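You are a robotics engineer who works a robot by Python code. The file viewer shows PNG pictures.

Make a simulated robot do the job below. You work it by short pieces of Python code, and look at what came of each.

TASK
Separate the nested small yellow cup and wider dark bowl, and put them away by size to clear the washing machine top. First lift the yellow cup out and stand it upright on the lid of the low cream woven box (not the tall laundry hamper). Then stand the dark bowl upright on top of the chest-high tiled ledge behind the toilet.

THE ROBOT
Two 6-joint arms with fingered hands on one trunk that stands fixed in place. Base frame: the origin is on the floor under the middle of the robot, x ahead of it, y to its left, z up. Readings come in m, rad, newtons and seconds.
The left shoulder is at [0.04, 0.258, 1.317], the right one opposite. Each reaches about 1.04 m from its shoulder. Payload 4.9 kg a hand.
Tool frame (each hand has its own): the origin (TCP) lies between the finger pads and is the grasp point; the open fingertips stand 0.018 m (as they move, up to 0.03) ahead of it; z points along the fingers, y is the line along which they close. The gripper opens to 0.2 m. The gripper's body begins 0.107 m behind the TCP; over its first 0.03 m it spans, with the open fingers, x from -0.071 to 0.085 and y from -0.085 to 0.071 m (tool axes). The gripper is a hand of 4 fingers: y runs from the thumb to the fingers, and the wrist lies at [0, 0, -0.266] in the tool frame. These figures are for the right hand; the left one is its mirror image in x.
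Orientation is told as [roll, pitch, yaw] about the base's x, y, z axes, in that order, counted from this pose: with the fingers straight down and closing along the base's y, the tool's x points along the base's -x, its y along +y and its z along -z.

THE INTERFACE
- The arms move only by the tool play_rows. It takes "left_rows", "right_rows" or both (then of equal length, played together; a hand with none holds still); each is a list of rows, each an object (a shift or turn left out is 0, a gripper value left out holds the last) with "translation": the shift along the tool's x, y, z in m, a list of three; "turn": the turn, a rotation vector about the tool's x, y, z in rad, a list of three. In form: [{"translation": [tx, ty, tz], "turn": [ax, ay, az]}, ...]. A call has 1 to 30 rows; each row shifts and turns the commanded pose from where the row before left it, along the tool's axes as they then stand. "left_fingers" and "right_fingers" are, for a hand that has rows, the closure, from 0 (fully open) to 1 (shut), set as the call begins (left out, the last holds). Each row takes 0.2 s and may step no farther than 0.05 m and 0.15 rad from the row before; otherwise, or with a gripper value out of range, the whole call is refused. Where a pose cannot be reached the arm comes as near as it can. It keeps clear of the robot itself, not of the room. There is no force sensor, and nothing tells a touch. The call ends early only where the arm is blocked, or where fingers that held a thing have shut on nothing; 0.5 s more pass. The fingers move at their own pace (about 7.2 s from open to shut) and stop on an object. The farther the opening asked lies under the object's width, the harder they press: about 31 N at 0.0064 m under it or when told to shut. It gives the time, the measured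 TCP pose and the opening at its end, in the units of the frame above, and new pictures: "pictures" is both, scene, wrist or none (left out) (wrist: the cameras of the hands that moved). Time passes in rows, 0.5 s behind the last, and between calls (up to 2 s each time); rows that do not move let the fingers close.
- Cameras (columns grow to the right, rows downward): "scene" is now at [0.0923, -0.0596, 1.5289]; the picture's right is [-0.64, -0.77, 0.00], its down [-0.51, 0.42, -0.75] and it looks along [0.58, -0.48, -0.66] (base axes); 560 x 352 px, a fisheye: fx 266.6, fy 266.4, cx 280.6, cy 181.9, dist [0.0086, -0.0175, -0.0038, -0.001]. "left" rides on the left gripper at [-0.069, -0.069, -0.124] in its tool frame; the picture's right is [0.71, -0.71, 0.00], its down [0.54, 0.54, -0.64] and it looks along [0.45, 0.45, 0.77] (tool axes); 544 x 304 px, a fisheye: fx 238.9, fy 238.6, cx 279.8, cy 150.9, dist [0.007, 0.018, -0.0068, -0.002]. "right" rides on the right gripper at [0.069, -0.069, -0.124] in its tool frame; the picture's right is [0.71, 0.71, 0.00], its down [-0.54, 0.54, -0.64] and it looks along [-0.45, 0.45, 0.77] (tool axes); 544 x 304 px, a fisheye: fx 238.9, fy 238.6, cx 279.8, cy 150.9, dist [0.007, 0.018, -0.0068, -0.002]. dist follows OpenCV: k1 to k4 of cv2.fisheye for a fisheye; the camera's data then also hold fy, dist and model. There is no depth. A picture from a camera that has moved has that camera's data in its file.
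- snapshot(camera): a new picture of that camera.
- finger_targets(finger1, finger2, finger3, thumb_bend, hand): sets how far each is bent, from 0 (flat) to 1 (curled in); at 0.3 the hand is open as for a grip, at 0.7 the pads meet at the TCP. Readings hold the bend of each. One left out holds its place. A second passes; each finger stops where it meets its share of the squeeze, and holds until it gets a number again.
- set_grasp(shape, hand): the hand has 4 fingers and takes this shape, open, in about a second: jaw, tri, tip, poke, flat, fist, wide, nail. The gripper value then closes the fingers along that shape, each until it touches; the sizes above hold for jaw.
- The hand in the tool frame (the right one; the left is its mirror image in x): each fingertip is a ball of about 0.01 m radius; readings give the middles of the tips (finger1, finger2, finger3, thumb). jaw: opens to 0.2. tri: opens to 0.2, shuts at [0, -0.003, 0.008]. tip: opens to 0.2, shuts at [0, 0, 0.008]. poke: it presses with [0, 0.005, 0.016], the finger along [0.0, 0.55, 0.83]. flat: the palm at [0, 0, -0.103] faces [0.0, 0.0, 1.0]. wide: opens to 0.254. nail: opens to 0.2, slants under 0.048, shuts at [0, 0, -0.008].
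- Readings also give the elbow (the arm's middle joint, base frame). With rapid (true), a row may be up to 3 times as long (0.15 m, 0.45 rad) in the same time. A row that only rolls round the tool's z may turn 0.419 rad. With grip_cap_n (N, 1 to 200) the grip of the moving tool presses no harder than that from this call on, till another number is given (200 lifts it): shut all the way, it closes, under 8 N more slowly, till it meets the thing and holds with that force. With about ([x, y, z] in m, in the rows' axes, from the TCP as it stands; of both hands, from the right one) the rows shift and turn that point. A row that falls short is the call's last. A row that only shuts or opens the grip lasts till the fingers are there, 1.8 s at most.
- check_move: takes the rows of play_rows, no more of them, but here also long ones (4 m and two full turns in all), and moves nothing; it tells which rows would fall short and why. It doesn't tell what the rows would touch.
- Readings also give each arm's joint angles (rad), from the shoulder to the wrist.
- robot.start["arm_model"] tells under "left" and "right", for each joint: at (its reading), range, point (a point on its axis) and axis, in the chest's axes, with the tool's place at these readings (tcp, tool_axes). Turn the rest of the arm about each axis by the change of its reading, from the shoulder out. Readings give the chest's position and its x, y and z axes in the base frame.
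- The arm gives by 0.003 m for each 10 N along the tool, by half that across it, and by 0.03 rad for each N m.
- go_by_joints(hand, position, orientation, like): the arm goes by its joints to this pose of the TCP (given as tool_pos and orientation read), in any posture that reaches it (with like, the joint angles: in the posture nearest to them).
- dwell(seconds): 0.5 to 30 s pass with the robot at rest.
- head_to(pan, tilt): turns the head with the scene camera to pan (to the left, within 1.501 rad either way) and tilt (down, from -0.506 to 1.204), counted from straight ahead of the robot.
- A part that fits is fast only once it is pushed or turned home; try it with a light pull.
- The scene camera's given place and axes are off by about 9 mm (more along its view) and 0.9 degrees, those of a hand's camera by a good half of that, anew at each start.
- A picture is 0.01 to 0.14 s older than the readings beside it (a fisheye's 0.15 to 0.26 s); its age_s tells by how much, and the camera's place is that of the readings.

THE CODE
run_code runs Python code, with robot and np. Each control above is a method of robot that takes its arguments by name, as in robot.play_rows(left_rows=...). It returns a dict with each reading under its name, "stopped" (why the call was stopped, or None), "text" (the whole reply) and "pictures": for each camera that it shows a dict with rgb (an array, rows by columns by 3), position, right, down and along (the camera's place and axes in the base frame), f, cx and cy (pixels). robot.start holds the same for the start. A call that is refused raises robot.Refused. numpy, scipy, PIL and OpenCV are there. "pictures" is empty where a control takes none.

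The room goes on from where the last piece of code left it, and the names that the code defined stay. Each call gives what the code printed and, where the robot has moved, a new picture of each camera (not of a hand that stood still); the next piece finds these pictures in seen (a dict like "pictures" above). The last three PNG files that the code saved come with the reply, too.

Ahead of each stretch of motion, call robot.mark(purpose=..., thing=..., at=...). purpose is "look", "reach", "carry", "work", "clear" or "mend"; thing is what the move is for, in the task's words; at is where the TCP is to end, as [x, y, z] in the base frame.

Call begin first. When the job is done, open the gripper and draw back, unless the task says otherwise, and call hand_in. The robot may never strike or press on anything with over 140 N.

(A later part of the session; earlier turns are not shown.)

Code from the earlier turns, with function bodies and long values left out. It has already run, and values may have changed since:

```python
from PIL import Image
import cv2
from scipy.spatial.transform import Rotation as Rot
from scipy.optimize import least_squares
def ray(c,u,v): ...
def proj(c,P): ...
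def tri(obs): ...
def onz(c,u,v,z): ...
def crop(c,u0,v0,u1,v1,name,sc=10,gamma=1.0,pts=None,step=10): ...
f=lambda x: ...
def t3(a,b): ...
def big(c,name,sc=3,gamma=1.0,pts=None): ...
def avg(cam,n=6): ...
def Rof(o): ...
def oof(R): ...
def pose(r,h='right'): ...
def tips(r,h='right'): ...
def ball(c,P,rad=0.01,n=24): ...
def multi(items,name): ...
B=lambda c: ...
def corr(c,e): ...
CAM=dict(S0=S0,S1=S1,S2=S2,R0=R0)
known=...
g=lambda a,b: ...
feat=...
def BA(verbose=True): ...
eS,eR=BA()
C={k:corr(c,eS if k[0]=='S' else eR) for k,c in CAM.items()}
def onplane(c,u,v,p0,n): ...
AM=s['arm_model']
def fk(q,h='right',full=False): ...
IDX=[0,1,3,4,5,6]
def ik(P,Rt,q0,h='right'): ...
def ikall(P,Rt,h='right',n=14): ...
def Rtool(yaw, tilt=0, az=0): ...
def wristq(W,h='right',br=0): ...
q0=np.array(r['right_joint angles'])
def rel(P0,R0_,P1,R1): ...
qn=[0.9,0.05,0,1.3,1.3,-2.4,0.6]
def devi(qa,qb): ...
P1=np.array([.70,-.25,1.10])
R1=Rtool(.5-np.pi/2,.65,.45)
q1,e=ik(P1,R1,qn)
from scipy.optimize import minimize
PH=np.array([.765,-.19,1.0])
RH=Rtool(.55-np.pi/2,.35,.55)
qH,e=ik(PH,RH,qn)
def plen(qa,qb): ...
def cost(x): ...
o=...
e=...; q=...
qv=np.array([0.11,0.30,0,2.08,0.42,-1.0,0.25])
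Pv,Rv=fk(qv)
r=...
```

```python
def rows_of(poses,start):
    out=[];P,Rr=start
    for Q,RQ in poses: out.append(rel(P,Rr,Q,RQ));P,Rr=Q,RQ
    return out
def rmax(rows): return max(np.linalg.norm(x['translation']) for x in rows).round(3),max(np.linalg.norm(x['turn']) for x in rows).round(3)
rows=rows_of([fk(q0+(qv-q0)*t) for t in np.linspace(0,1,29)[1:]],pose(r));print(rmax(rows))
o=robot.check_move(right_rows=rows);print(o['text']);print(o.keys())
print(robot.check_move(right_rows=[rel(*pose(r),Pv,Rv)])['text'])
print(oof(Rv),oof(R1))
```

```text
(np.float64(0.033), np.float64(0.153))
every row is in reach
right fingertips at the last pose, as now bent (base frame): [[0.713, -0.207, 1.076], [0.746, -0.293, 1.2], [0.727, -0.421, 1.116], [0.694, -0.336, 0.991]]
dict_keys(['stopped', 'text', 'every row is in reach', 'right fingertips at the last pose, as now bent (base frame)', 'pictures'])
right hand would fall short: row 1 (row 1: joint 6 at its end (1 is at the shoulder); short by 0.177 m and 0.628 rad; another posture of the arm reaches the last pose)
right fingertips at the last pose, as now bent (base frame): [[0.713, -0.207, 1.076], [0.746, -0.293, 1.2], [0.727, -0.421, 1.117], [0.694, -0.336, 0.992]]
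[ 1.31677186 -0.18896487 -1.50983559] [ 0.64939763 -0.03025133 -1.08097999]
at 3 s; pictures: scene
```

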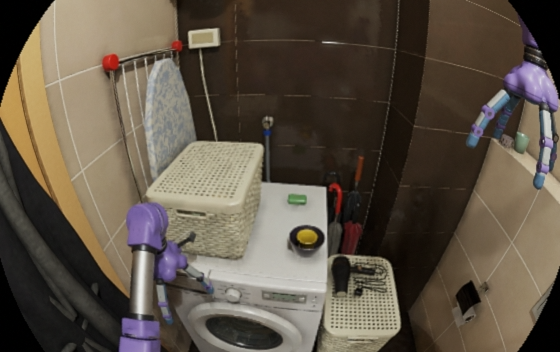

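```python
from scipy.special import comb
RG=np.array(AM['right']['range'])
def bez(cp,t):
    n=len(cp)-1;return sum(comb(n,i)*t**i*(1-t)**(n-i)*np.array(cp[i]) for i in range(n+1))
def mk(x,qa,qb):
    cp=[qa]
    for y in x.reshape(-1,6): q=np.zeros(7);q[IDX]=y;cp.append(q)
    return cp+[qb]
def pres(x):
    Q=[bez(mk(x,q0,qH),t) for t in np.linspace(0,1,17)];F=[fk(q) for q in Q];out=[]
    for i in range(16):
        out+=[F[i+1][0]-F[i][0],.22*Rot.from_matrix(F[i][1].T@F[i+1][1]).as_rotvec(),.1*(Q[i+1]-Q[i]),[max(0,Q[i][3]-2.05),3*max(0,1.0+.25*(F[i][1][2,2]+.94)+0.03*min(1,(16-i)/2)-F[i][0][2])]]
    return np.concatenate(out)
x0=np.r_[((q0+qv)/2)[IDX],qv[IDX],((qv+qH)/2)[IDX]]
o=least_squares(pres,x0,max_nfev=25);cp=mk(o.x,q0,qH)
def resample(fun,dp=.04,dr=.135,n=None,M=200):
    ts=np.linspace(0,1,M);F=[fun(t) for t in ts]
    d=[max(np.linalg.norm(F[i+1][0]-F[i][0])/dp,Rot.from_matrix(F[i][1].T@F[i+1][1]).magnitude()/dr) for i in range(M-1)]
    S=np.r_[0,np.cumsum(d)];n=n or int(np.ceil(S[-1]))
    return np.interp(np.linspace(0,S[-1],n+1)[1:],S,ts)
ts=resample(lambda t:fk(bez(cp,t)));print(len(ts))
for i,t in enumerate(ts):
    q=bez(cp,t);P,Rr,pts=fk(q,full=True);print(i,q[IDX].round(2),P.round(2),Rr[:,2].round(2),pts[3].round(2))
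```

```text
23
0 [ 0.02  2.46  1.52 -1.2   1.89  1.39] [ 0.48 -0.5   1.39] [ 0.08  0.08 -0.99] [ 0.07 -0.49  1.61]
1 [-0.04  2.44  1.47 -1.06  1.77  1.42] [ 0.52 -0.5   1.38] [ 0.15  0.17 -0.97] [ 0.08 -0.5   1.6 ]
2 [-0.1   2.41  1.44 -0.92  1.64  1.42] [ 0.55 -0.49  1.37] [ 0.22  0.27 -0.94] [ 0.1  -0.51  1.59]
3 [-0.14  2.38  1.44 -0.77  1.5   1.41] [ 0.58 -0.48  1.35] [ 0.29  0.37 -0.88] [ 0.11 -0.52  1.58]
4 [-0.18  2.33  1.46 -0.62  1.37  1.38] [ 0.61 -0.46  1.33] [ 0.36  0.46 -0.81] [ 0.12 -0.53  1.56]
5 [-0.21  2.29  1.49 -0.48  1.23  1.33] [ 0.63 -0.44  1.32] [ 0.42  0.54 -0.73] [ 0.12 -0.54  1.55]
6 [-0.23  2.23  1.54 -0.33  1.09  1.28] [ 0.65 -0.43  1.3 ] [ 0.49  0.6  -0.63] [ 0.12 -0.55  1.53]
7 [-0.24  2.17  1.59 -0.19  0.95  1.21] [ 0.66 -0.42  1.29] [ 0.56  0.64 -0.53] [ 0.12 -0.57  1.51]
8 [-0.24  2.1   1.66 -0.05  0.79  1.14] [ 0.67 -0.41  1.28] [ 0.64  0.64 -0.42] [ 0.12 -0.58  1.49]
9 [-0.23  2.01  1.73  0.1   0.63  1.06] [ 0.68 -0.4   1.28] [ 0.72  0.62 -0.32] [ 0.11 -0.59  1.46]
10 [-0.21  1.91  1.8   0.25  0.44  0.96] [ 0.69 -0.4   1.27] [ 0.79  0.56 -0.23] [ 0.1  -0.61  1.43]
11 [-0.18  1.8   1.88  0.41  0.24  0.86] [ 0.7  -0.41  1.26] [ 0.86  0.48 -0.17] [ 0.09 -0.62  1.39]
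12 [-0.13  1.65  1.95  0.58 -0.    0.74] [ 0.7  -0.41  1.24] [ 0.92  0.37 -0.15] [ 0.08 -0.63  1.34]
13 [-0.05  1.46  2.02  0.77 -0.3   0.61] [ 0.69 -0.42  1.22] [ 0.95  0.26 -0.19] [ 0.07 -0.63  1.27]
14 [ 0.06  1.21  2.07  0.96 -0.67  0.47] [ 0.69 -0.41  1.19] [ 0.94  0.19 -0.29] [ 0.08 -0.61  1.19]
15 [ 0.2   0.95  2.05  1.11 -1.05  0.35] [ 0.69 -0.38  1.16] [ 0.89  0.19 -0.41] [ 0.11 -0.56  1.11]
16 [ 0.32  0.72  1.99  1.19 -1.37  0.28] [ 0.71 -0.36  1.14] [ 0.83  0.23 -0.51] [ 0.16 -0.5   1.06]
17 [ 0.43  0.53  1.9   1.22 -1.61  0.24] [ 0.72 -0.33  1.12] [ 0.76  0.26 -0.6 ] [ 0.2  -0.45  1.04]
18 [ 0.52  0.38  1.8   1.22 -1.8   0.24] [ 0.74 -0.3   1.1 ] [ 0.68  0.29 -0.67] [ 0.24 -0.39  1.03]
19 [ 0.6   0.25  1.69  1.19 -1.95  0.24] [ 0.75 -0.27  1.07] [ 0.6   0.3  -0.75] [ 0.27 -0.35  1.04]
20 [ 0.67  0.14  1.57  1.13 -2.08  0.26] [ 0.76 -0.24  1.05] [ 0.5   0.28 -0.82] [ 0.3  -0.31  1.05]
21 [ 0.74  0.04  1.44  1.05 -2.18  0.3 ] [ 0.77 -0.21  1.03] [ 0.39  0.24 -0.89] [ 0.31 -0.27  1.06]
22 [ 0.79 -0.04  1.31  0.96 -2.25  0.34] [ 0.76 -0.19  1.  ] [ 0.29  0.18 -0.94] [ 0.33 -0.24  1.08]
at 3 s; pictures: none, as the robot has not moved
```

```python
tEnd=ts[20];tt=np.linspace(0,tEnd,300);Q=[bez(cp,t) for t in tt];F=[fk(q) for q in Q]
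d=[max(np.linalg.norm(F[i+1][0]-F[i][0])/.035,Rot.from_matrix(F[i][1].T@F[i+1][1]).magnitude()/.135,np.abs(Q[i+1]-Q[i]).max()/.15) for i in range(299)]
S=np.r_[0,np.cumsum(d)];print(S[-1])
def getrows(n): return rows_of([fk(bez(cp,t)) for t in np.interp(np.linspace(0,S[-1],n+1)[1:],S,tt)],pose(r))
rows=getrows(30);print(rmax(rows))
PE,RE=fk(bez(cp,tEnd))
o=robot.check_move(right_rows=rows);print(o['text'])
o2=robot.check_move(right_rows=getrows(29)+[rel(PE,RE,PH,RH)]);print(o2['text'])
if o['text'].startswith('every') and o2['text'].startswith('every'):
    robot.mark(purpose="reach",thing="small yellow cup",at=PE.tolist())
    r=robot.play_rows(right_rows=rows,right_fingers=0.52);print(r['text'])
    print(bez(cp,tEnd).round(3),PE,oof(RE))
```

```text
28.94530654556422
(np.float64(0.034), np.float64(0.13))
every row is in reach
right fingertips at the last pose, as now bent (base frame): [[0.707, -0.141, 1.043], [0.84, -0.185, 1.108], [0.821, -0.326, 1.048], [0.688, -0.282, 0.982]]
every row is in reach
right fingertips at the last pose, as now bent (base frame): [[0.71, -0.094, 0.994], [0.854, -0.133, 1.031], [0.824, -0.28, 0.993], [0.679, -0.241, 0.956]]
time: 9.7
left_tool_pos: [0.603, 0.258, 0.8936]
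left_orientation: [0.002, -0.003, 0.001]
left_finger_gap: 0.1999
left_shape: jaw
left_bend: [0.3, 0.3, 0.3, 0.3]
left_fingertips: [[-0.1102, -0.0001, 0.0078], [-0.0001, 0.1096, 0.0081], [0.1098, -0.0003, 0.0081], [-0.0001, -0.1103, 0.007]]
left_joint angles: [0.466, 0.0, 0.0, 1.597, 1.845, 2.861, -2.866]
left_elbow: [0.2356, 0.2571, 0.9963]
right_tool_pos: [0.7592, -0.2371, 1.0528]
right_orientation: [0.611, -0.021, -1.016]
right_finger_gap: 0.0969
right_shape: jaw
right_bend: [0.51, 0.51, 0.51, 0.5]
right_fingertips: [[0.0573, 0.0001, 0.0085], [0.0, 0.057, 0.0082], [-0.0571, -0.0004, 0.0081], [0.0001, -0.0582, 0.0084]]
right_joint angles: [0.672, 0.133, 0.0, 1.571, 1.136, -2.089, 0.267]
right_elbow: [0.2962, -0.3085, 1.0466]
right joints allow a turn about the tool's z of: [2.618, -3.142]
chest position: [-0.0006, 0.0005, 1.3169]
chest axes: [[1.0, -0.0002, 0.0002], [0.0002, 1.0, 0.0003], [-0.0002, -0.0003, 1.0]]
head pan, tilt: [-0.099, 0.55]
[ 0.671  0.136  0.     1.568  1.13  -2.079  0.263] [ 0.76029561 -0.23728981  1.05097507] [ 0.61145655 -0.02385284 -1.02080911]
at 10 s; pictures: scene, right
```

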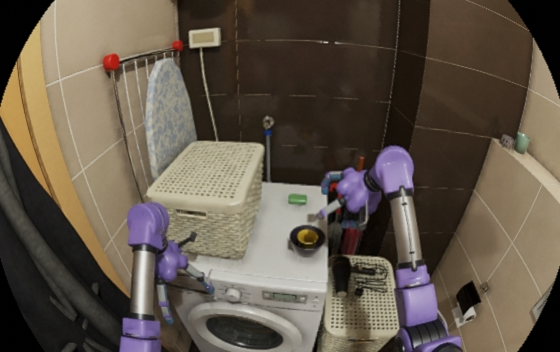

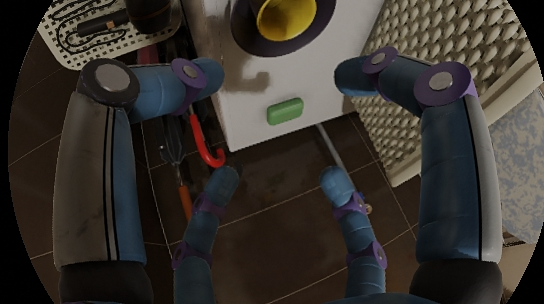

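```python
cmd=(PE,RE);r1=r
R1c=avg('right');S3=avg('scene')
C['R1']=corr(R1c,eR);C['S3']=corr(S3,eS)
def circ(c,cen,rad,n=60):
    t=np.linspace(0,2*np.pi,n,endpoint=False);return proj(c,np.array(cen)+rad*np.c_[np.cos(t),np.sin(t),0*t])
T1=tips(r)
pts=np.vstack([ball(C['R1'],p) for p in T1]+[circ(C['R1'],[.791,-.169,.906],.0375),circ(C['R1'],[.791,-.169,.903],.06),proj(C['R1'],np.array([[1.0782,-.178,.8569],[1.1806,-.3361,.8448]]))])
big(R1c,'a.png',3,.6,pts)
crop(S3,280,140,430,270,'b.png',8,.7,np.vstack([ball(C['S3'],p) for p in T1]))
print(R1c['position'])
```

```text
right std 1.6336001888271405
scene std 0.6722258995331238
[ 0.6137 -0.2433  1.1122]
at 10 s; pictures: a.png, b.png
```

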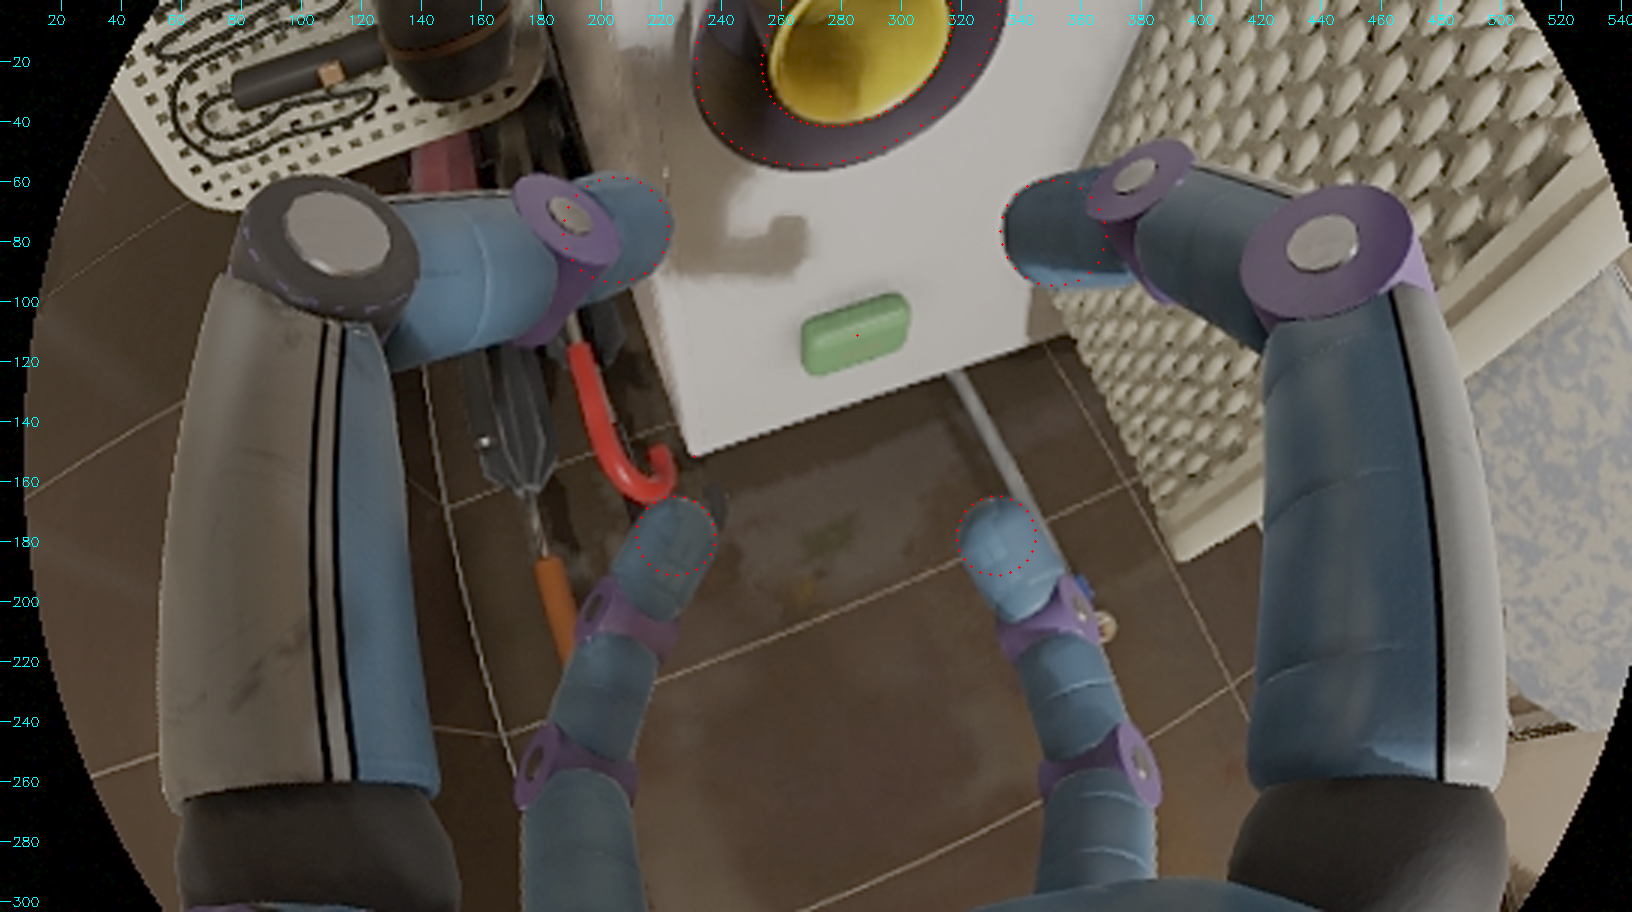

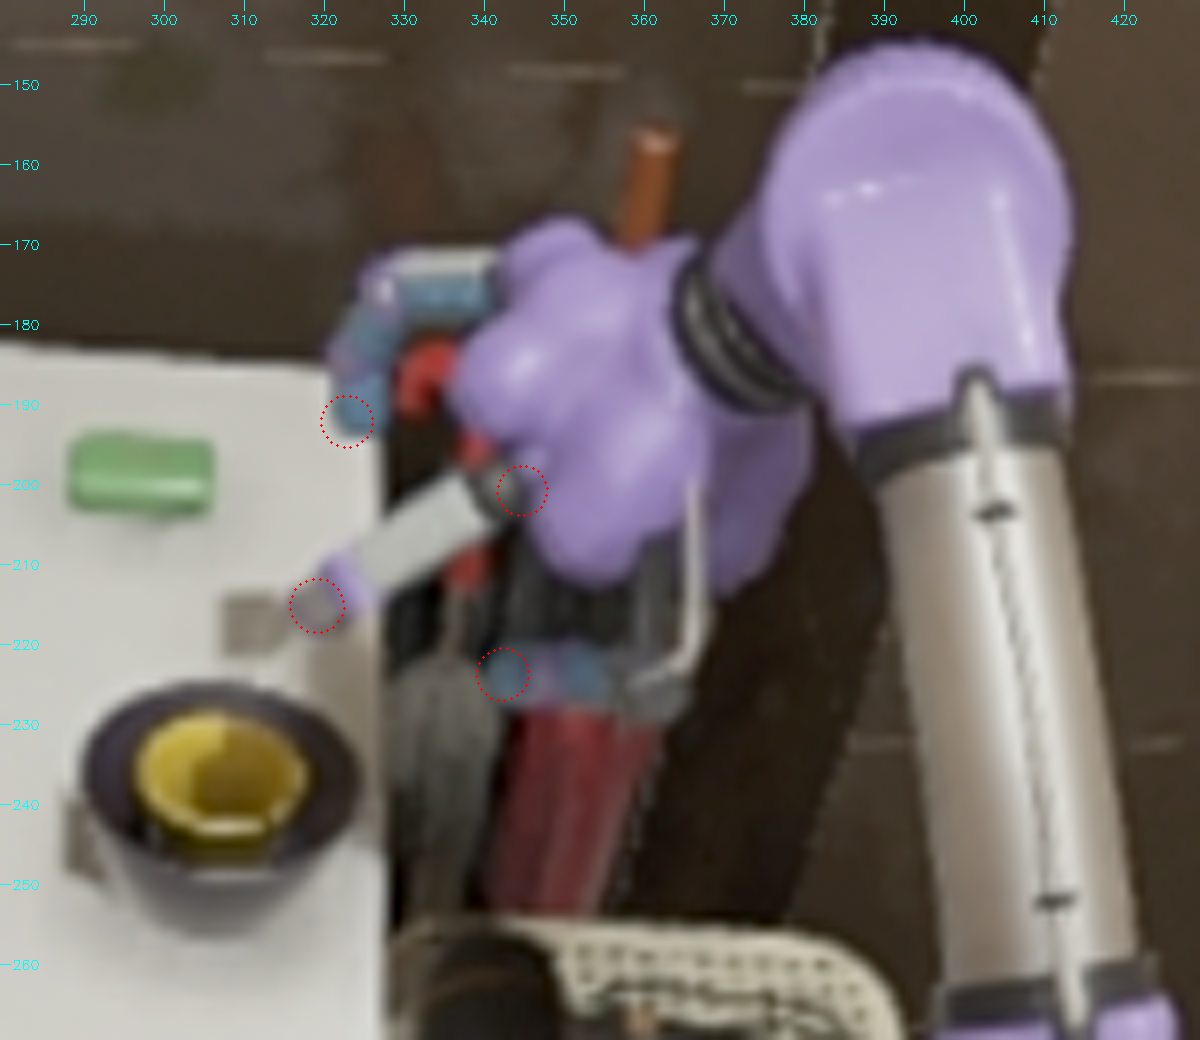

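```python
def slerp(Ra,Rb,t): return Ra@Rot.from_rotvec(t*Rot.from_matrix(Ra.T@Rb).as_rotvec()).as_matrix()
def ease(n):
    u=np.linspace(0,1,n+1)[1:];return .5*u+.5*(3*u**2-2*u**3)
def line(P,Rt,n,st=None):
    st=st or cmd
    return [(st[0]+(np.array(P)-st[0])*t,slerp(st[1],Rt,t)) for t in ease(n)]
def short(r):
    print({k:r[k] for k in ('stopped','time','right_tool_pos','right_orientation','right_finger_gap','right_bend','right_fingertips','right_joint angles')})
def play(poses,**kw):
    global cmd,r
    rows=rows_of(poses,cmd);o=robot.check_move(right_rows=rows)
    if not o['text'].startswith('every'): print(o['text']);raise RuntimeError('not in reach')
    r=robot.play_rows(right_rows=rows,**kw);cmd=poses[-1];short(r)
    print('err',(pose(r)[0]-cmd[0]).round(4),Rot.from_matrix(pose(r)[1]@cmd[1].T).as_rotvec().round(3))
    if r['stopped']: print(r['text']);raise RuntimeError('stopped')
PH=np.array([.768,-.183,.98]);RH=Rtool(.55-np.pi/2,.35,.55)
robot.mark(purpose="reach",thing="small yellow cup",at=PH.tolist())
play(line(PH,RH,6),right_fingers=0.58)
r2=r;R2c=avg('right');C['R2']=corr(R2c,eR)
pts=np.vstack([ball(C['R2'],p) for p in tips(r)]+[circ(C['R2'],[.791,-.169,.906],.036),circ(C['R2'],[.791,-.169,.903],.0615)])
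crop(R2c,190,0,370,190,'a.png',6,.6,pts)
```

```text
{'stopped': None, 'time': 11.4, 'right_tool_pos': [0.7683, -0.1822, 0.9804], 'right_orientation': [0.349, 0.003, -1.017], 'right_finger_gap': 0.0839, 'right_bend': [0.53, 0.53, 0.53, 0.53], 'right_fingertips': [[0.0507, -0.0001, 0.0078], [0.0009, 0.0512, 0.0073], [-0.0512, -0.0005, 0.0081], [-0.0001, -0.0511, 0.0081]], 'right_joint angles': [0.773, -0.054, 0.0, 1.285, 0.904, -2.185, 0.293]}
err [0.0003 0.0008 0.0004] [0.002 0.002 0.004]
right std 1.8480971482856425
at 11 s; pictures: scene, right, a.png
```

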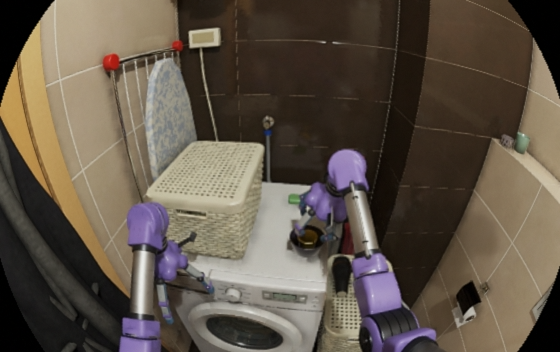

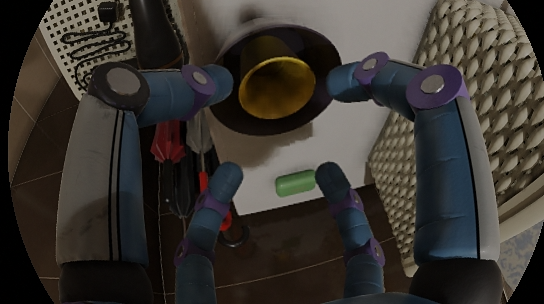

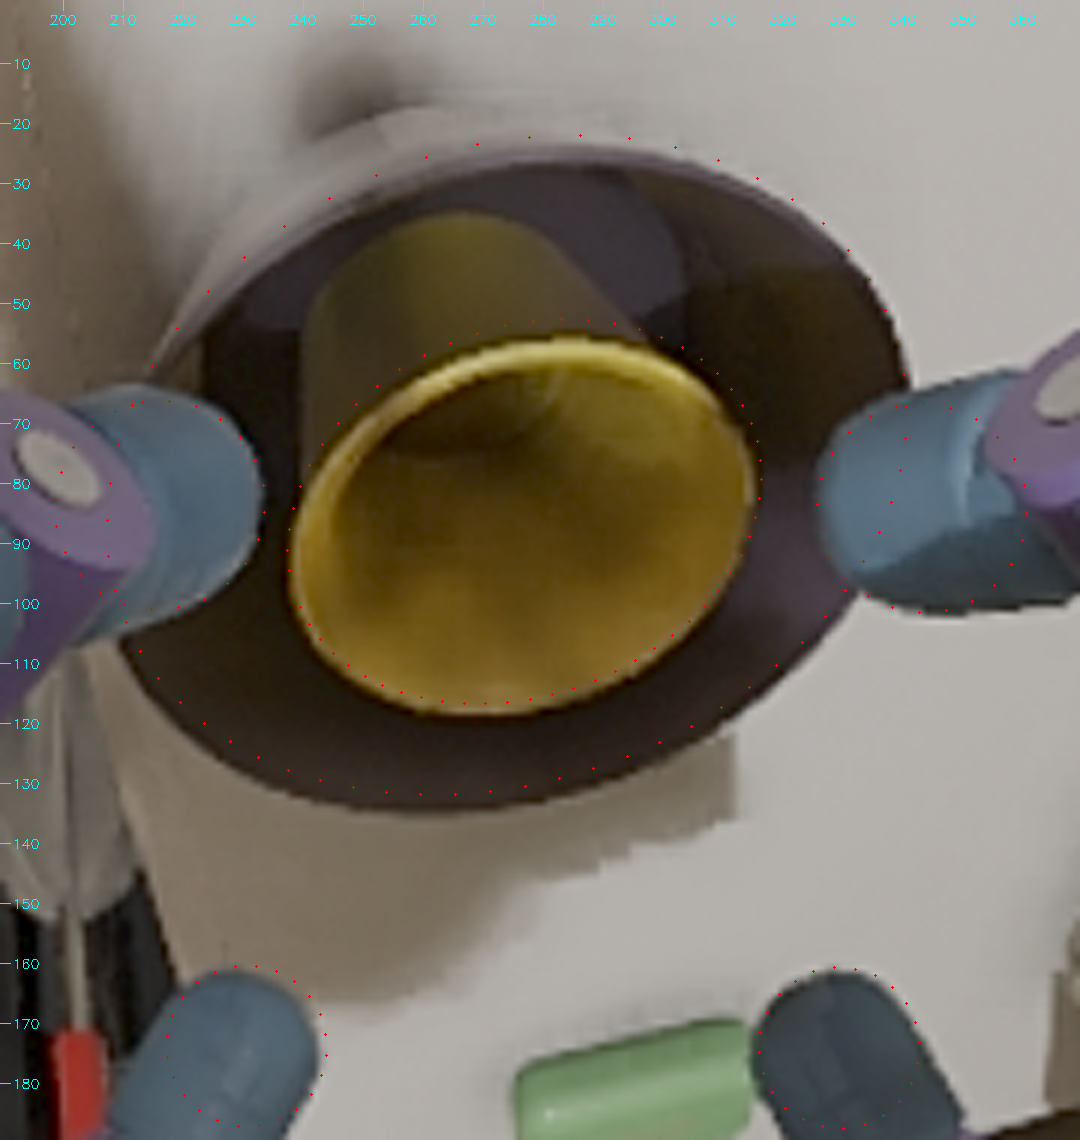

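```python
from scipy.ndimage import map_coordinates,gaussian_filter1d
def edges(c,cen,rad,chan,sign,w=5,thr=4,n=90):
    P=circ(c,cen,rad,n);Tn=np.roll(P,-1,0)-np.roll(P,1,0);N=np.c_[Tn[:,1],-Tn[:,0]];N/=np.linalg.norm(N,axis=1)[:,None]
    N*=np.sign(((P-P.mean(0))*N).sum(1))[:,None]
    im=c['rgb'].astype(float)@np.array(chan);out=[];ss=np.arange(-w,w+.01,.1)
    for p_,n_ in zip(P,N):
        X=p_+ss[:,None]*n_
        if X.min()<0 or X[:,1].max()>im.shape[0]-1: continue
        gr=sign*gaussian_filter1d(map_coordinates(im,[X[:,1],X[:,0]],order=1),5,order=1)*10;i=gr.argmax()
        if gr[i]>thr and 3<i<len(ss)-4: out.append(X[i])
    return np.array(out)
def cdist(c,cen,rad,E):
    W=np.array([onz(c,*e,cen[2]) for e in E]);d=W[:,:2]-cen[:2];a=np.arctan2(d[:,1],d[:,0])
    P=proj(c,cen+rad*np.c_[np.cos(a),np.sin(a),0*a]);P2=proj(c,cen+rad*np.c_[np.cos(a+.01),np.sin(a+.01),0*a]);t=P2-P;t/=np.linalg.norm(t,axis=1)[:,None]
    return (E-P)[:,0]*t[:,1]-(E-P)[:,1]*t[:,0]
def fitc(Es,x0):
    o=least_squares(lambda x:np.concatenate([cdist(C[k],x[:3],x[3],E) for k,E in Es.items()]),x0,loss='cauchy',f_scale=.5,x_scale=.001)
    return o.x,np.median(np.abs(o.fun))
xc=np.array([.792,-.169,.907,.0355]);xb=np.array([.792,-.169,.904,.0615])
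for it in range(2):
    Ec={k:edges(C[k],xc[:3],xc[3],[.6,.4,0],-1,w=3 if k in('R1','R2') else 2) for k in ('R1','R2','R0','S2','S0')}
    Eb={k:edges(C[k],xb[:3],xb[3],[.33,.33,.33],1,w=3 if k in('R1','R2') else 2) for k in ('R1','R2','R0','S2','S0')}
    xc,e1=fitc(Ec,xc);xb,e2=fitc(Eb,xb);print(xc.round(4),e1,xb.round(4),e2)
print(fitc({k:Ec[k] for k in('R1','R2')},xc),fitc({k:Eb[k] for k in('R1','R2')},xb))
h=lambda x,y:(190+(x+.5)/6-.5,(y+.5)/6-.5)
def fitzr(c,E,xy,z0,r0):
    o=least_squares(lambda x:cdist(c,np.r_[xy,x[0]],x[1],np.array(E)),[z0,r0],x_scale=.001);return o.x.round(4),o.fun.round(1)
print('cup base',fitzr(C['R2'],[h(308,305),h(340,262),h(400,224),h(455,212),h(510,221),h(548,246)],xc[:2],.85,.028))
print('bowl floor',fitzr(C['R2'],[h(625,182),h(660,218),h(683,270),h(683,330)],xb[:2],.85,.045))
print('bowl base',fitzr(C['R2'],[h(230,230),h(300,158),h(378,117),h(430,104)],xb[:2],.85,.045))
print('bowl inner rim',[np.linalg.norm(onz(C['R2'],*h(*q),xb[2])[:2]-xb[:2]).round(4) for q in [(560,165),(700,183),(400,195),(800,233)]])
crop(R2c,190,0,370,150,'a.png',8,.5,np.vstack([circ(C['R2'],xc[:3],xc[3],150),circ(C['R2'],xb[:3],xb[3],150)]))
crop(R1c,210,0,370,70,'b.png',8,.5,np.vstack([circ(C['R1'],xc[:3],xc[3],150),circ(C['R1'],xb[:3],xb[3],150)]))
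```

```text
[ 0.7922 -0.1683  0.9059  0.0355] 0.25749353595097135 [ 0.7905 -0.1698  0.9069  0.0615] 0.3965761862222189
[ 0.7923 -0.1682  0.9058  0.0355] 0.2883480164555778 [ 0.7909 -0.1696  0.9063  0.0615] 0.38024892592069004
(array([ 0.78834186, -0.1703005 ,  0.91181271,  0.03413753]), np.float64(0.26056351715687165)) (array([ 0.78842968, -0.17058439,  0.90960262,  0.06092532]), np.float64(0.31336331651449156))
cup base (array([0.8438, 0.0241]), array([-2.4, -0.9,  0.3,  0.7,  1.1,  1.3]))
bowl floor (array([0.8541, 0.0421]), array([ 0.2, -0.2, -0.3,  0.3]))
bowl base (array([0.8469, 0.044 ]), array([-0. ,  0.2, -0. , -0.2]))
bowl inner rim [np.float64(0.0588), np.float64(0.0589), np.float64(0.0591), np.float64(0.0592)]
at 11 s; pictures: a.png, b.png
```

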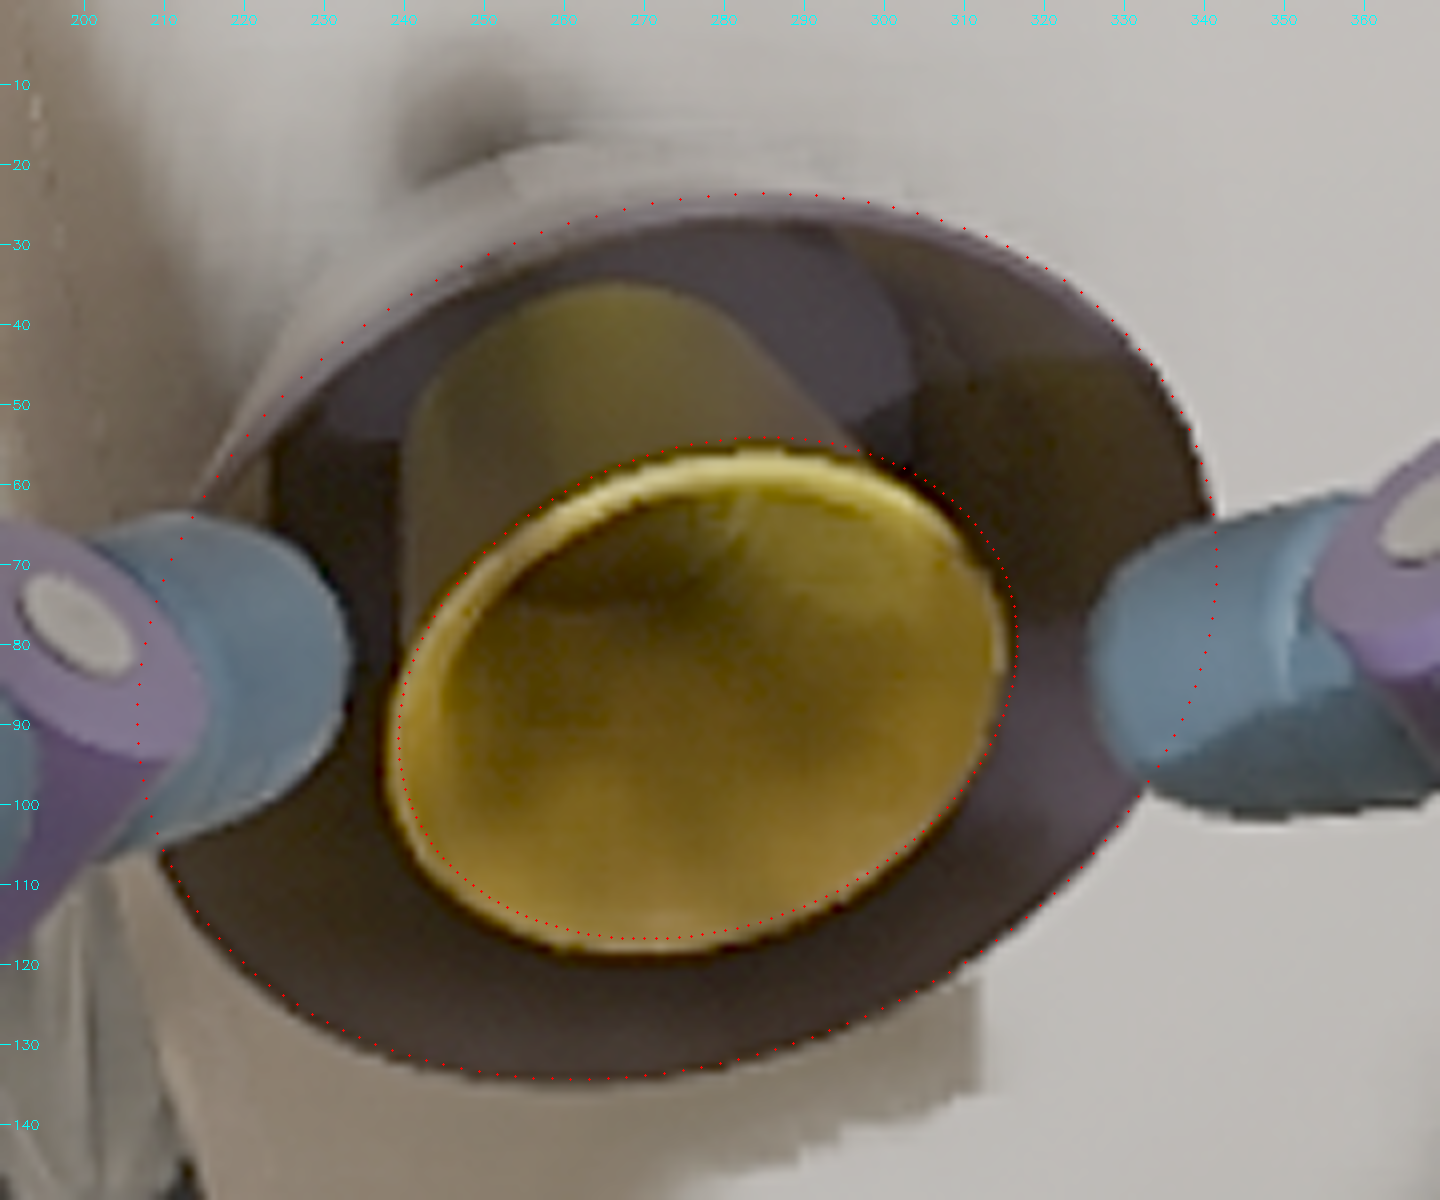

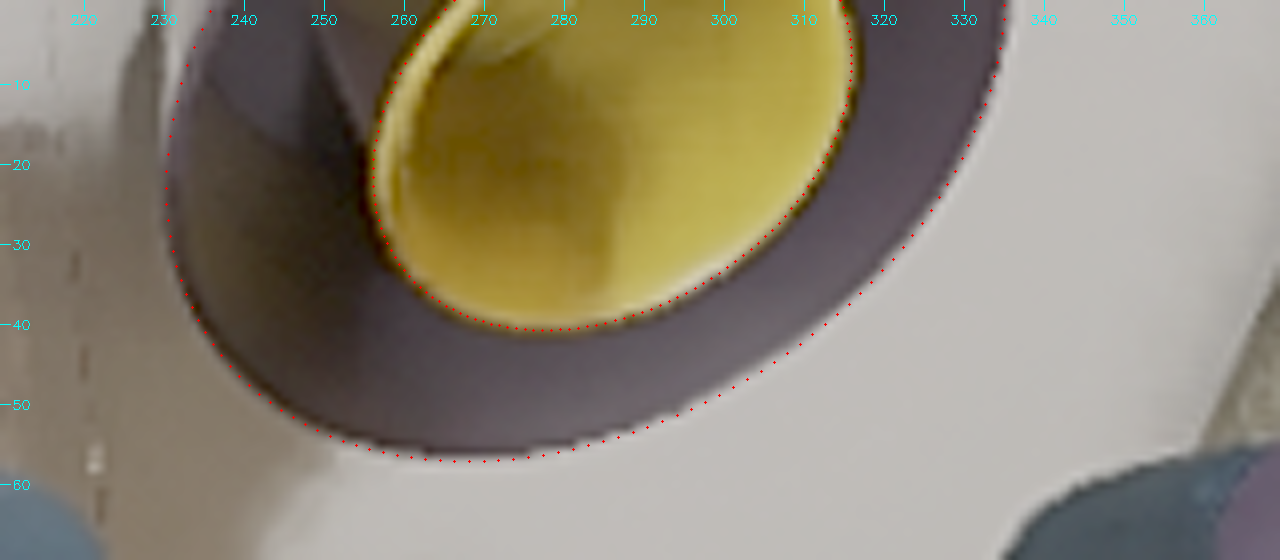

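```python
def ortho(c,z,x0,x1,y0,y1,res=.001,gamma=.8):
    xs=np.arange(x1,x0,-res);ys=np.arange(y1,y0,-res);X,Y=np.meshgrid(xs,ys,indexing='ij')
    uv=proj(c,np.c_[X.ravel(),Y.ravel(),np.full(X.size,z)]).reshape(*X.shape,2).astype(np.float32)
    im=cv2.remap(c['rgb'],uv[...,0],uv[...,1],cv2.INTER_CUBIC);im=((im/255.)**gamma*255).astype(np.uint8)
    for x in np.arange(np.ceil(x0*10)/10,x1,.1):
        i=int(round((x1-x)/res));cv2.line(im,(0,i),(im.shape[1],i),(0,160,255),1);cv2.putText(im,'%.1f'%x,(2,i-3),0,.45,(255,0,0),1)
    for y in np.arange(np.ceil(y0*10)/10,y1,.1):
        j=int(round((y1-y)/res));cv2.line(im,(j,0),(j,im.shape[0]),(0,160,255),1);cv2.putText(im,'%.1f'%y,(j+2,12),0,.45,(255,0,0),1)
    return im
Image.fromarray(np.hstack([ortho(C[k],1.11,.66,1.22,-.08,.38,.0008) for k in ('S2','S0','R0')])).save('a.png')
big(R2c,'b.png',3,.6)
```

```text
at 11 s; pictures: a.png, b.png
```

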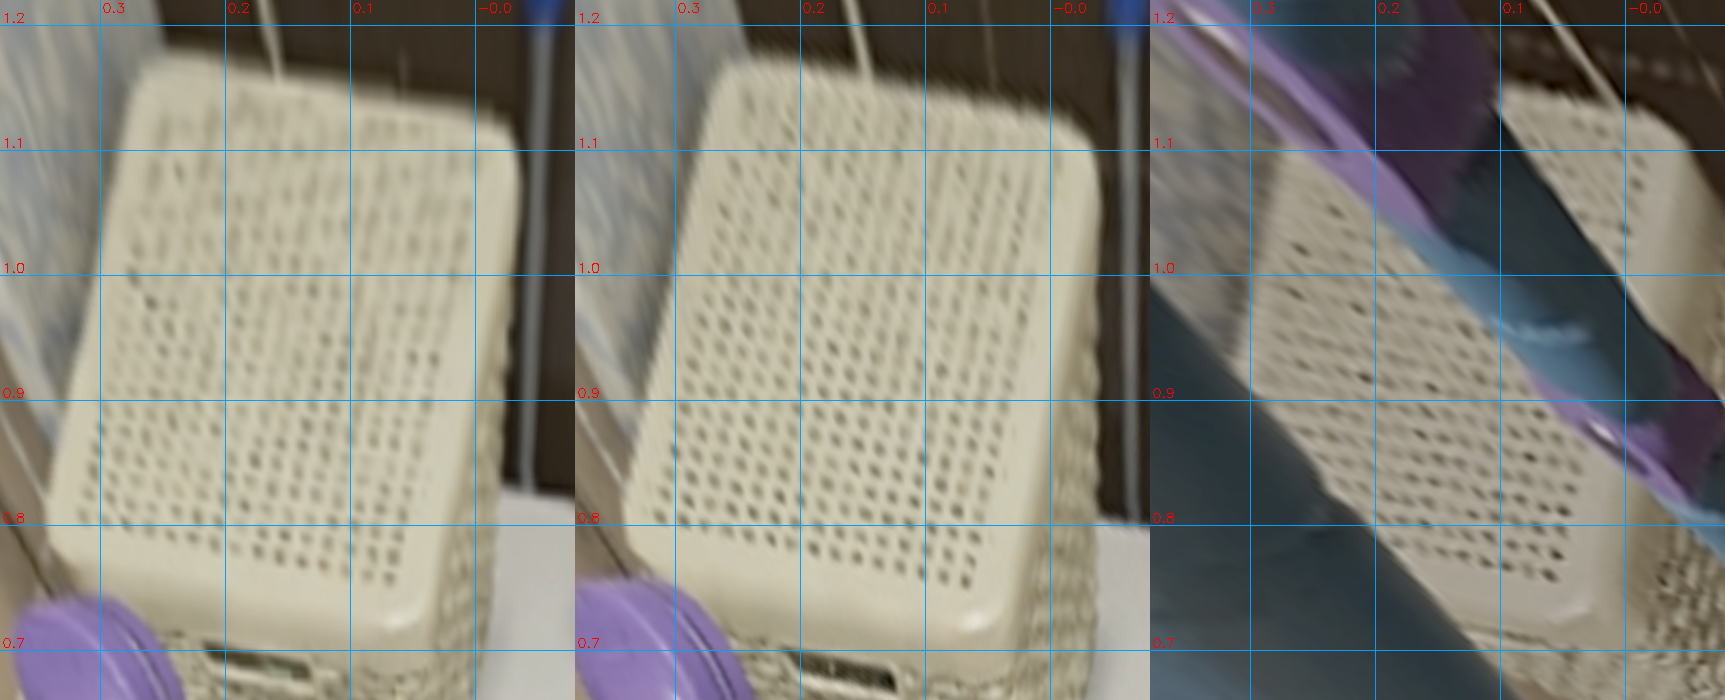

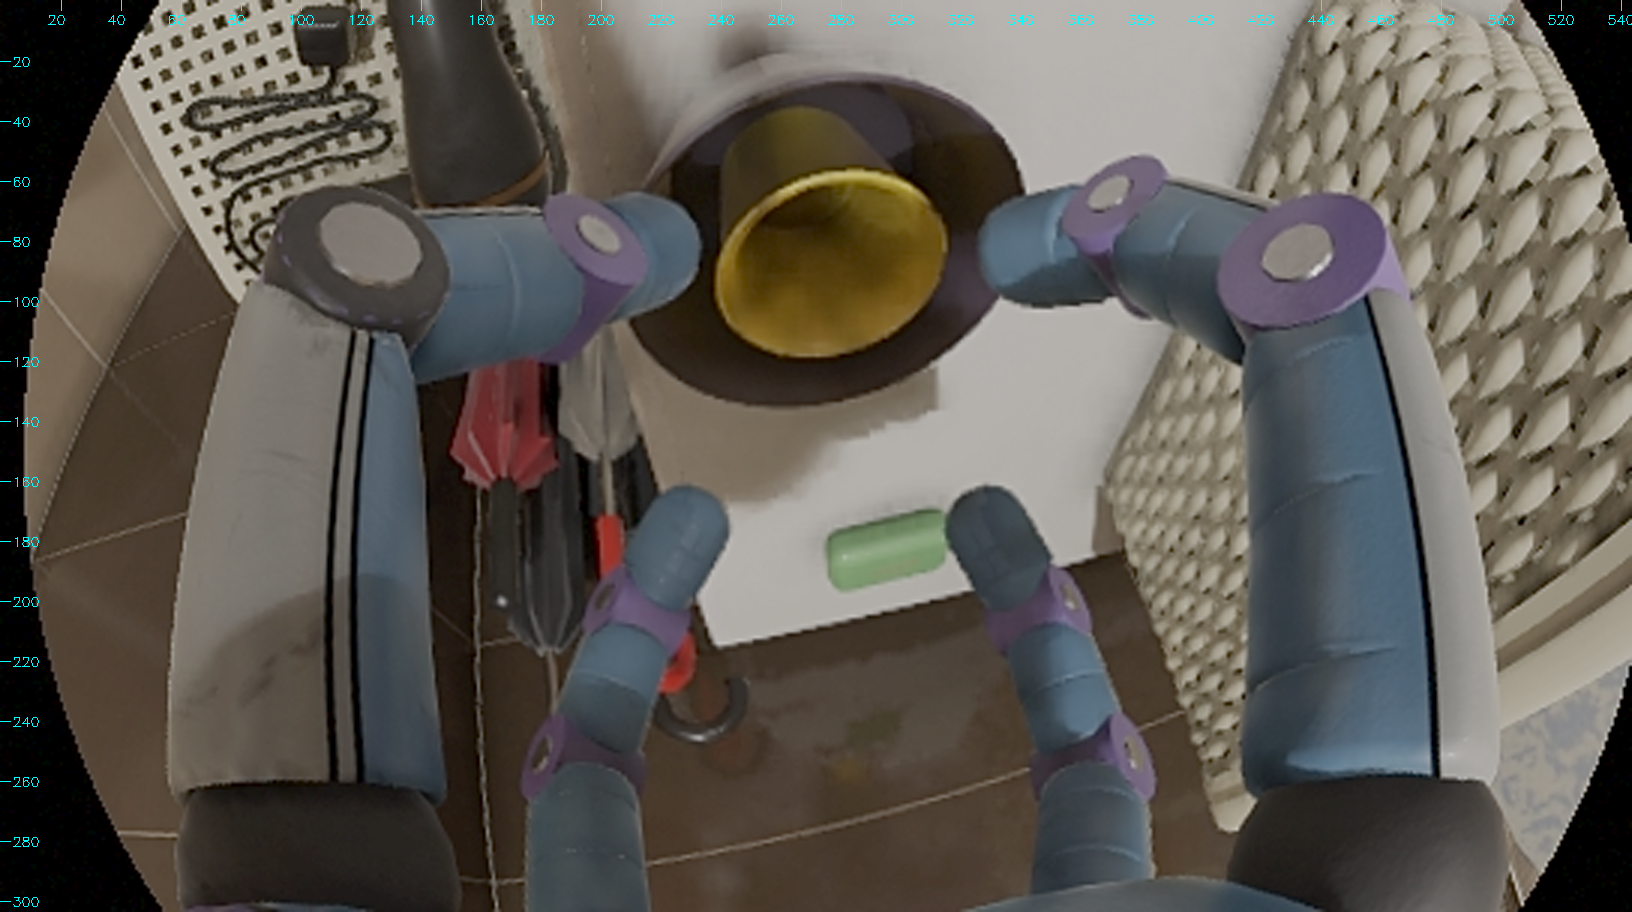

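```python
CAM.update(R1=R1c,R2=R2c)
def uvo(k,z,x,y): return tuple(proj(C[k],np.array([x,y,z]))[0])
op=lambda px,py:(1.22-py*.0008,.38-(px%575)*.0008)
feat['hole']=dict(S2=uvo('S2',1.11,*op(390,579)),S0=uvo('S0',1.11,*op(966,583)),R0=uvo('R0',1.11,*op(1551,577)))
feat['soap'].update(R1=g(856,334),R2=g(887,549))
feat['wmback'].update(R1=g(693,457),R2=g(718,648))
feat['plug'].update(R2=g(322,36))
feat.pop('cup',None)
# fingertip outlines
def tipedge(k,P):
    c=C[k];cen=proj(c,P)[0];Bp=ball(c,P,n=48);tow=np.array([279,137])-cen;tow/=np.linalg.norm(tow)
    im=c['rgb'].astype(float);out=[];ss=np.arange(-3,3.01,.1)
    for b in Bp:
        n_=(b-cen)/np.linalg.norm(b-cen)
        if n_@tow<.35: continue
        X=b+ss[:,None]*n_;gr=np.abs(gaussian_filter1d(map_coordinates(im.mean(2),[X[:,1],X[:,0]],order=1),5,order=1))*10;i=gr.argmax()
        if gr[i]>8 and 3<i<57: out.append(X[i])
    return np.array(out)
TE=[(k,P,tipedge(k,P)) for k,rr in (('R1',r1),('R2',r2)) for P in tips(rr)]
TE=[t for t in TE if len(t[2])>3]
def BA2():
    names=list(feat);P0=[tri([(C[k],*uv) for k,uv in feat[n].items()])[0] for n in names];keys=list(CAM);nk=len(keys)
    def cams(x): return {k:corr(CAM[k],(x[:6] if k[0]=='S' else x[6:12])+x[21+6*i:27+6*i]) for i,k in enumerate(keys)}
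    o0=21+6*nk
    def res(x):
        Cc=cams(x)
        out=[x[:6]/np.array([.007,.007,.012,.012,.012,.012])*.5,x[6:12]/np.array([.004,.004,.007,.007,.007,.007])*.5,x[21:o0]/np.tile([.0005]*3+[.0015]*3,nk)*.5,[(x[20]-.01)/.0005*.5]]
        for k,P,u,v,w in known: out.append((proj(Cc[k],P)[0]-[u,v])*w)
        for i,n in enumerate(names):
            for k,uv in feat[n].items(): out.append(proj(Cc[k],x[o0+3*i:o0+3+3*i])[0]-uv)
        for E,xx in ((Ec,x[12:16]),(Eb,x[16:20])):
            for k in E: out.append(cdist(Cc[k],xx[:3],xx[3],E[k][::4])*(.7 if k in('R1','R2') else .4))
        for k,P,E in TE:
            d=P-Cc[k]['position'];out.append([(np.linalg.norm(np.cross(ray(Cc[k],*e),d))-x[20])/np.linalg.norm(d)*239*.6 for e in E[::2]])
        return np.concatenate(out)
    o=least_squares(res,np.r_[eS,eR,xc,xb,.01,np.zeros(6*nk),np.ravel(P0)],loss='soft_l1',f_scale=.5,x_scale=0.01,max_nfev=20)
    x=o.x;sd=np.sqrt(np.diag(np.linalg.inv(o.jac.T@o.jac)*0.25))
    print('eS',x[:6].round(4),'\neR',x[6:12].round(4),'\ncup',x[12:16].round(4),sd[12:16].round(4),'\nbowl',x[16:20].round(4),sd[16:20].round(4),x[20])
    for i,n in enumerate(names): print(n,x[o0+3*i:o0+3+3*i].round(4),sd[o0+3*i:o0+3+3*i].round(4))
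    return x,cams(x)
x,Cn=BA2()
```

```text
eS [-0.0006 -0.009   0.0212 -0.0123 -0.0004 -0.0096] 
eR [-0.0006  0.0006  0.0131 -0.      0.0085  0.0032] 
cup [ 0.7916 -0.1692  0.9083  0.0347] [0.0013 0.0003 0.0014 0.0003] 
bowl [ 0.7906 -0.1696  0.9075  0.0613] [0.0013 0.0004 0.0014 0.0004] 0.010323541885957264
soap [ 1.0767 -0.1788  0.8589] [0.0044 0.001  0.0027]
wmback [ 1.1795 -0.336   0.847 ] [0.0049 0.0016 0.0028]
blue [ 1.332  -0.0626  1.0746] [0.007  0.002  0.0033]
plug [ 0.7086 -0.3886  0.6442] [0.0015 0.0015 0.0031]
orange [ 1.1764 -0.4915  1.0047] [0.0065 0.002  0.0038]
candle [ 0.7959 -0.9774  1.2752] [0.0077 0.0085 0.0038]
ledgecorner [ 0.8822 -0.9699  1.2474] [0.0215 0.0248 0.0084]
ledgejoint [ 0.5293 -0.9036  1.2453] [0.0028 0.0055 0.0033]
tileX [ 0.5133 -0.8747  1.0122] [0.0108 0.021  0.0138]
floorcorner [ 0.8625 -0.9426  0.0271] [0.0072 0.0075 0.0154]
holder [ 0.5148 -0.9046  0.7445] [0.0148 0.0293 0.0269]
hole [0.7645 0.067  1.1057] [0.0028 0.0015 0.0022]
at 11 s; pictures: none, as the robot has not moved
```

```python
eS,eR=x[:6],x[6:12];C=Cn;xc=x[12:16];xb=x[16:20]
Rg=Rtool(.6-np.pi/2,.42,.6);G=np.array([.7905,-.1695,.904])
Pp=G+[0,0,.024]-.008*Rg[:,2]
robot.mark(purpose="reach",thing="small yellow cup",at=(G-.008*Rg[:,2]).tolist())
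r=robot.finger_targets(finger1=.55,finger3=.55,thumb_bend=.40,hand='right');short(r)
play(line(Pp,Rg,8))
r3=r;R3c=avg('right');C['R3']=corr(R3c,eR);CAM['R3']=R3c
pts=np.vstack([ball(C['R3'],p) for p in tips(r)]+[circ(C['R3'],xc[:3],xc[3],100),circ(C['R3'],xb[:3],xb[3],100)])
crop(R3c,150,10,400,210,'a.png',6,.5,pts)
```

```text
{'stopped': None, 'time': 12.4, 'right_tool_pos': [0.7682, -0.1817, 0.9807], 'right_orientation': [0.35, 0.002, -1.019], 'right_finger_gap': 0.082, 'right_bend': [0.55, 0.53, 0.55, 0.41], 'right_fingertips': [[0.0472, 0.0001, 0.0079], [0.0009, 0.0512, 0.0073], [-0.047, 0.0001, 0.008], [0.0007, -0.0857, 0.0084]], 'right_joint angles': [0.773, -0.056, 0.0, 1.286, 0.904, -2.185, 0.293]}
{'stopped': None, 'time': 14.3, 'right_tool_pos': [0.7889, -0.1682, 0.9362], 'right_orientation': [0.415, 0.001, -0.97], 'right_finger_gap': 0.0822, 'right_bend': [0.55, 0.53, 0.55, 0.41], 'right_fingertips': [[0.0472, 0.0001, 0.0079], [0.0009, 0.0512, 0.0073], [-0.047, 0.0001, 0.008], [0.0007, -0.0857, 0.0084]], 'right_joint angles': [0.747, -0.051, 0.0, 1.194, 0.812, -1.936, 0.093]}
err [0.0011 0.0031 0.0009] [-0.002  0.005  0.001]
right std 2.769755166794545
at 14 s; pictures: scene, right, a.png
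```

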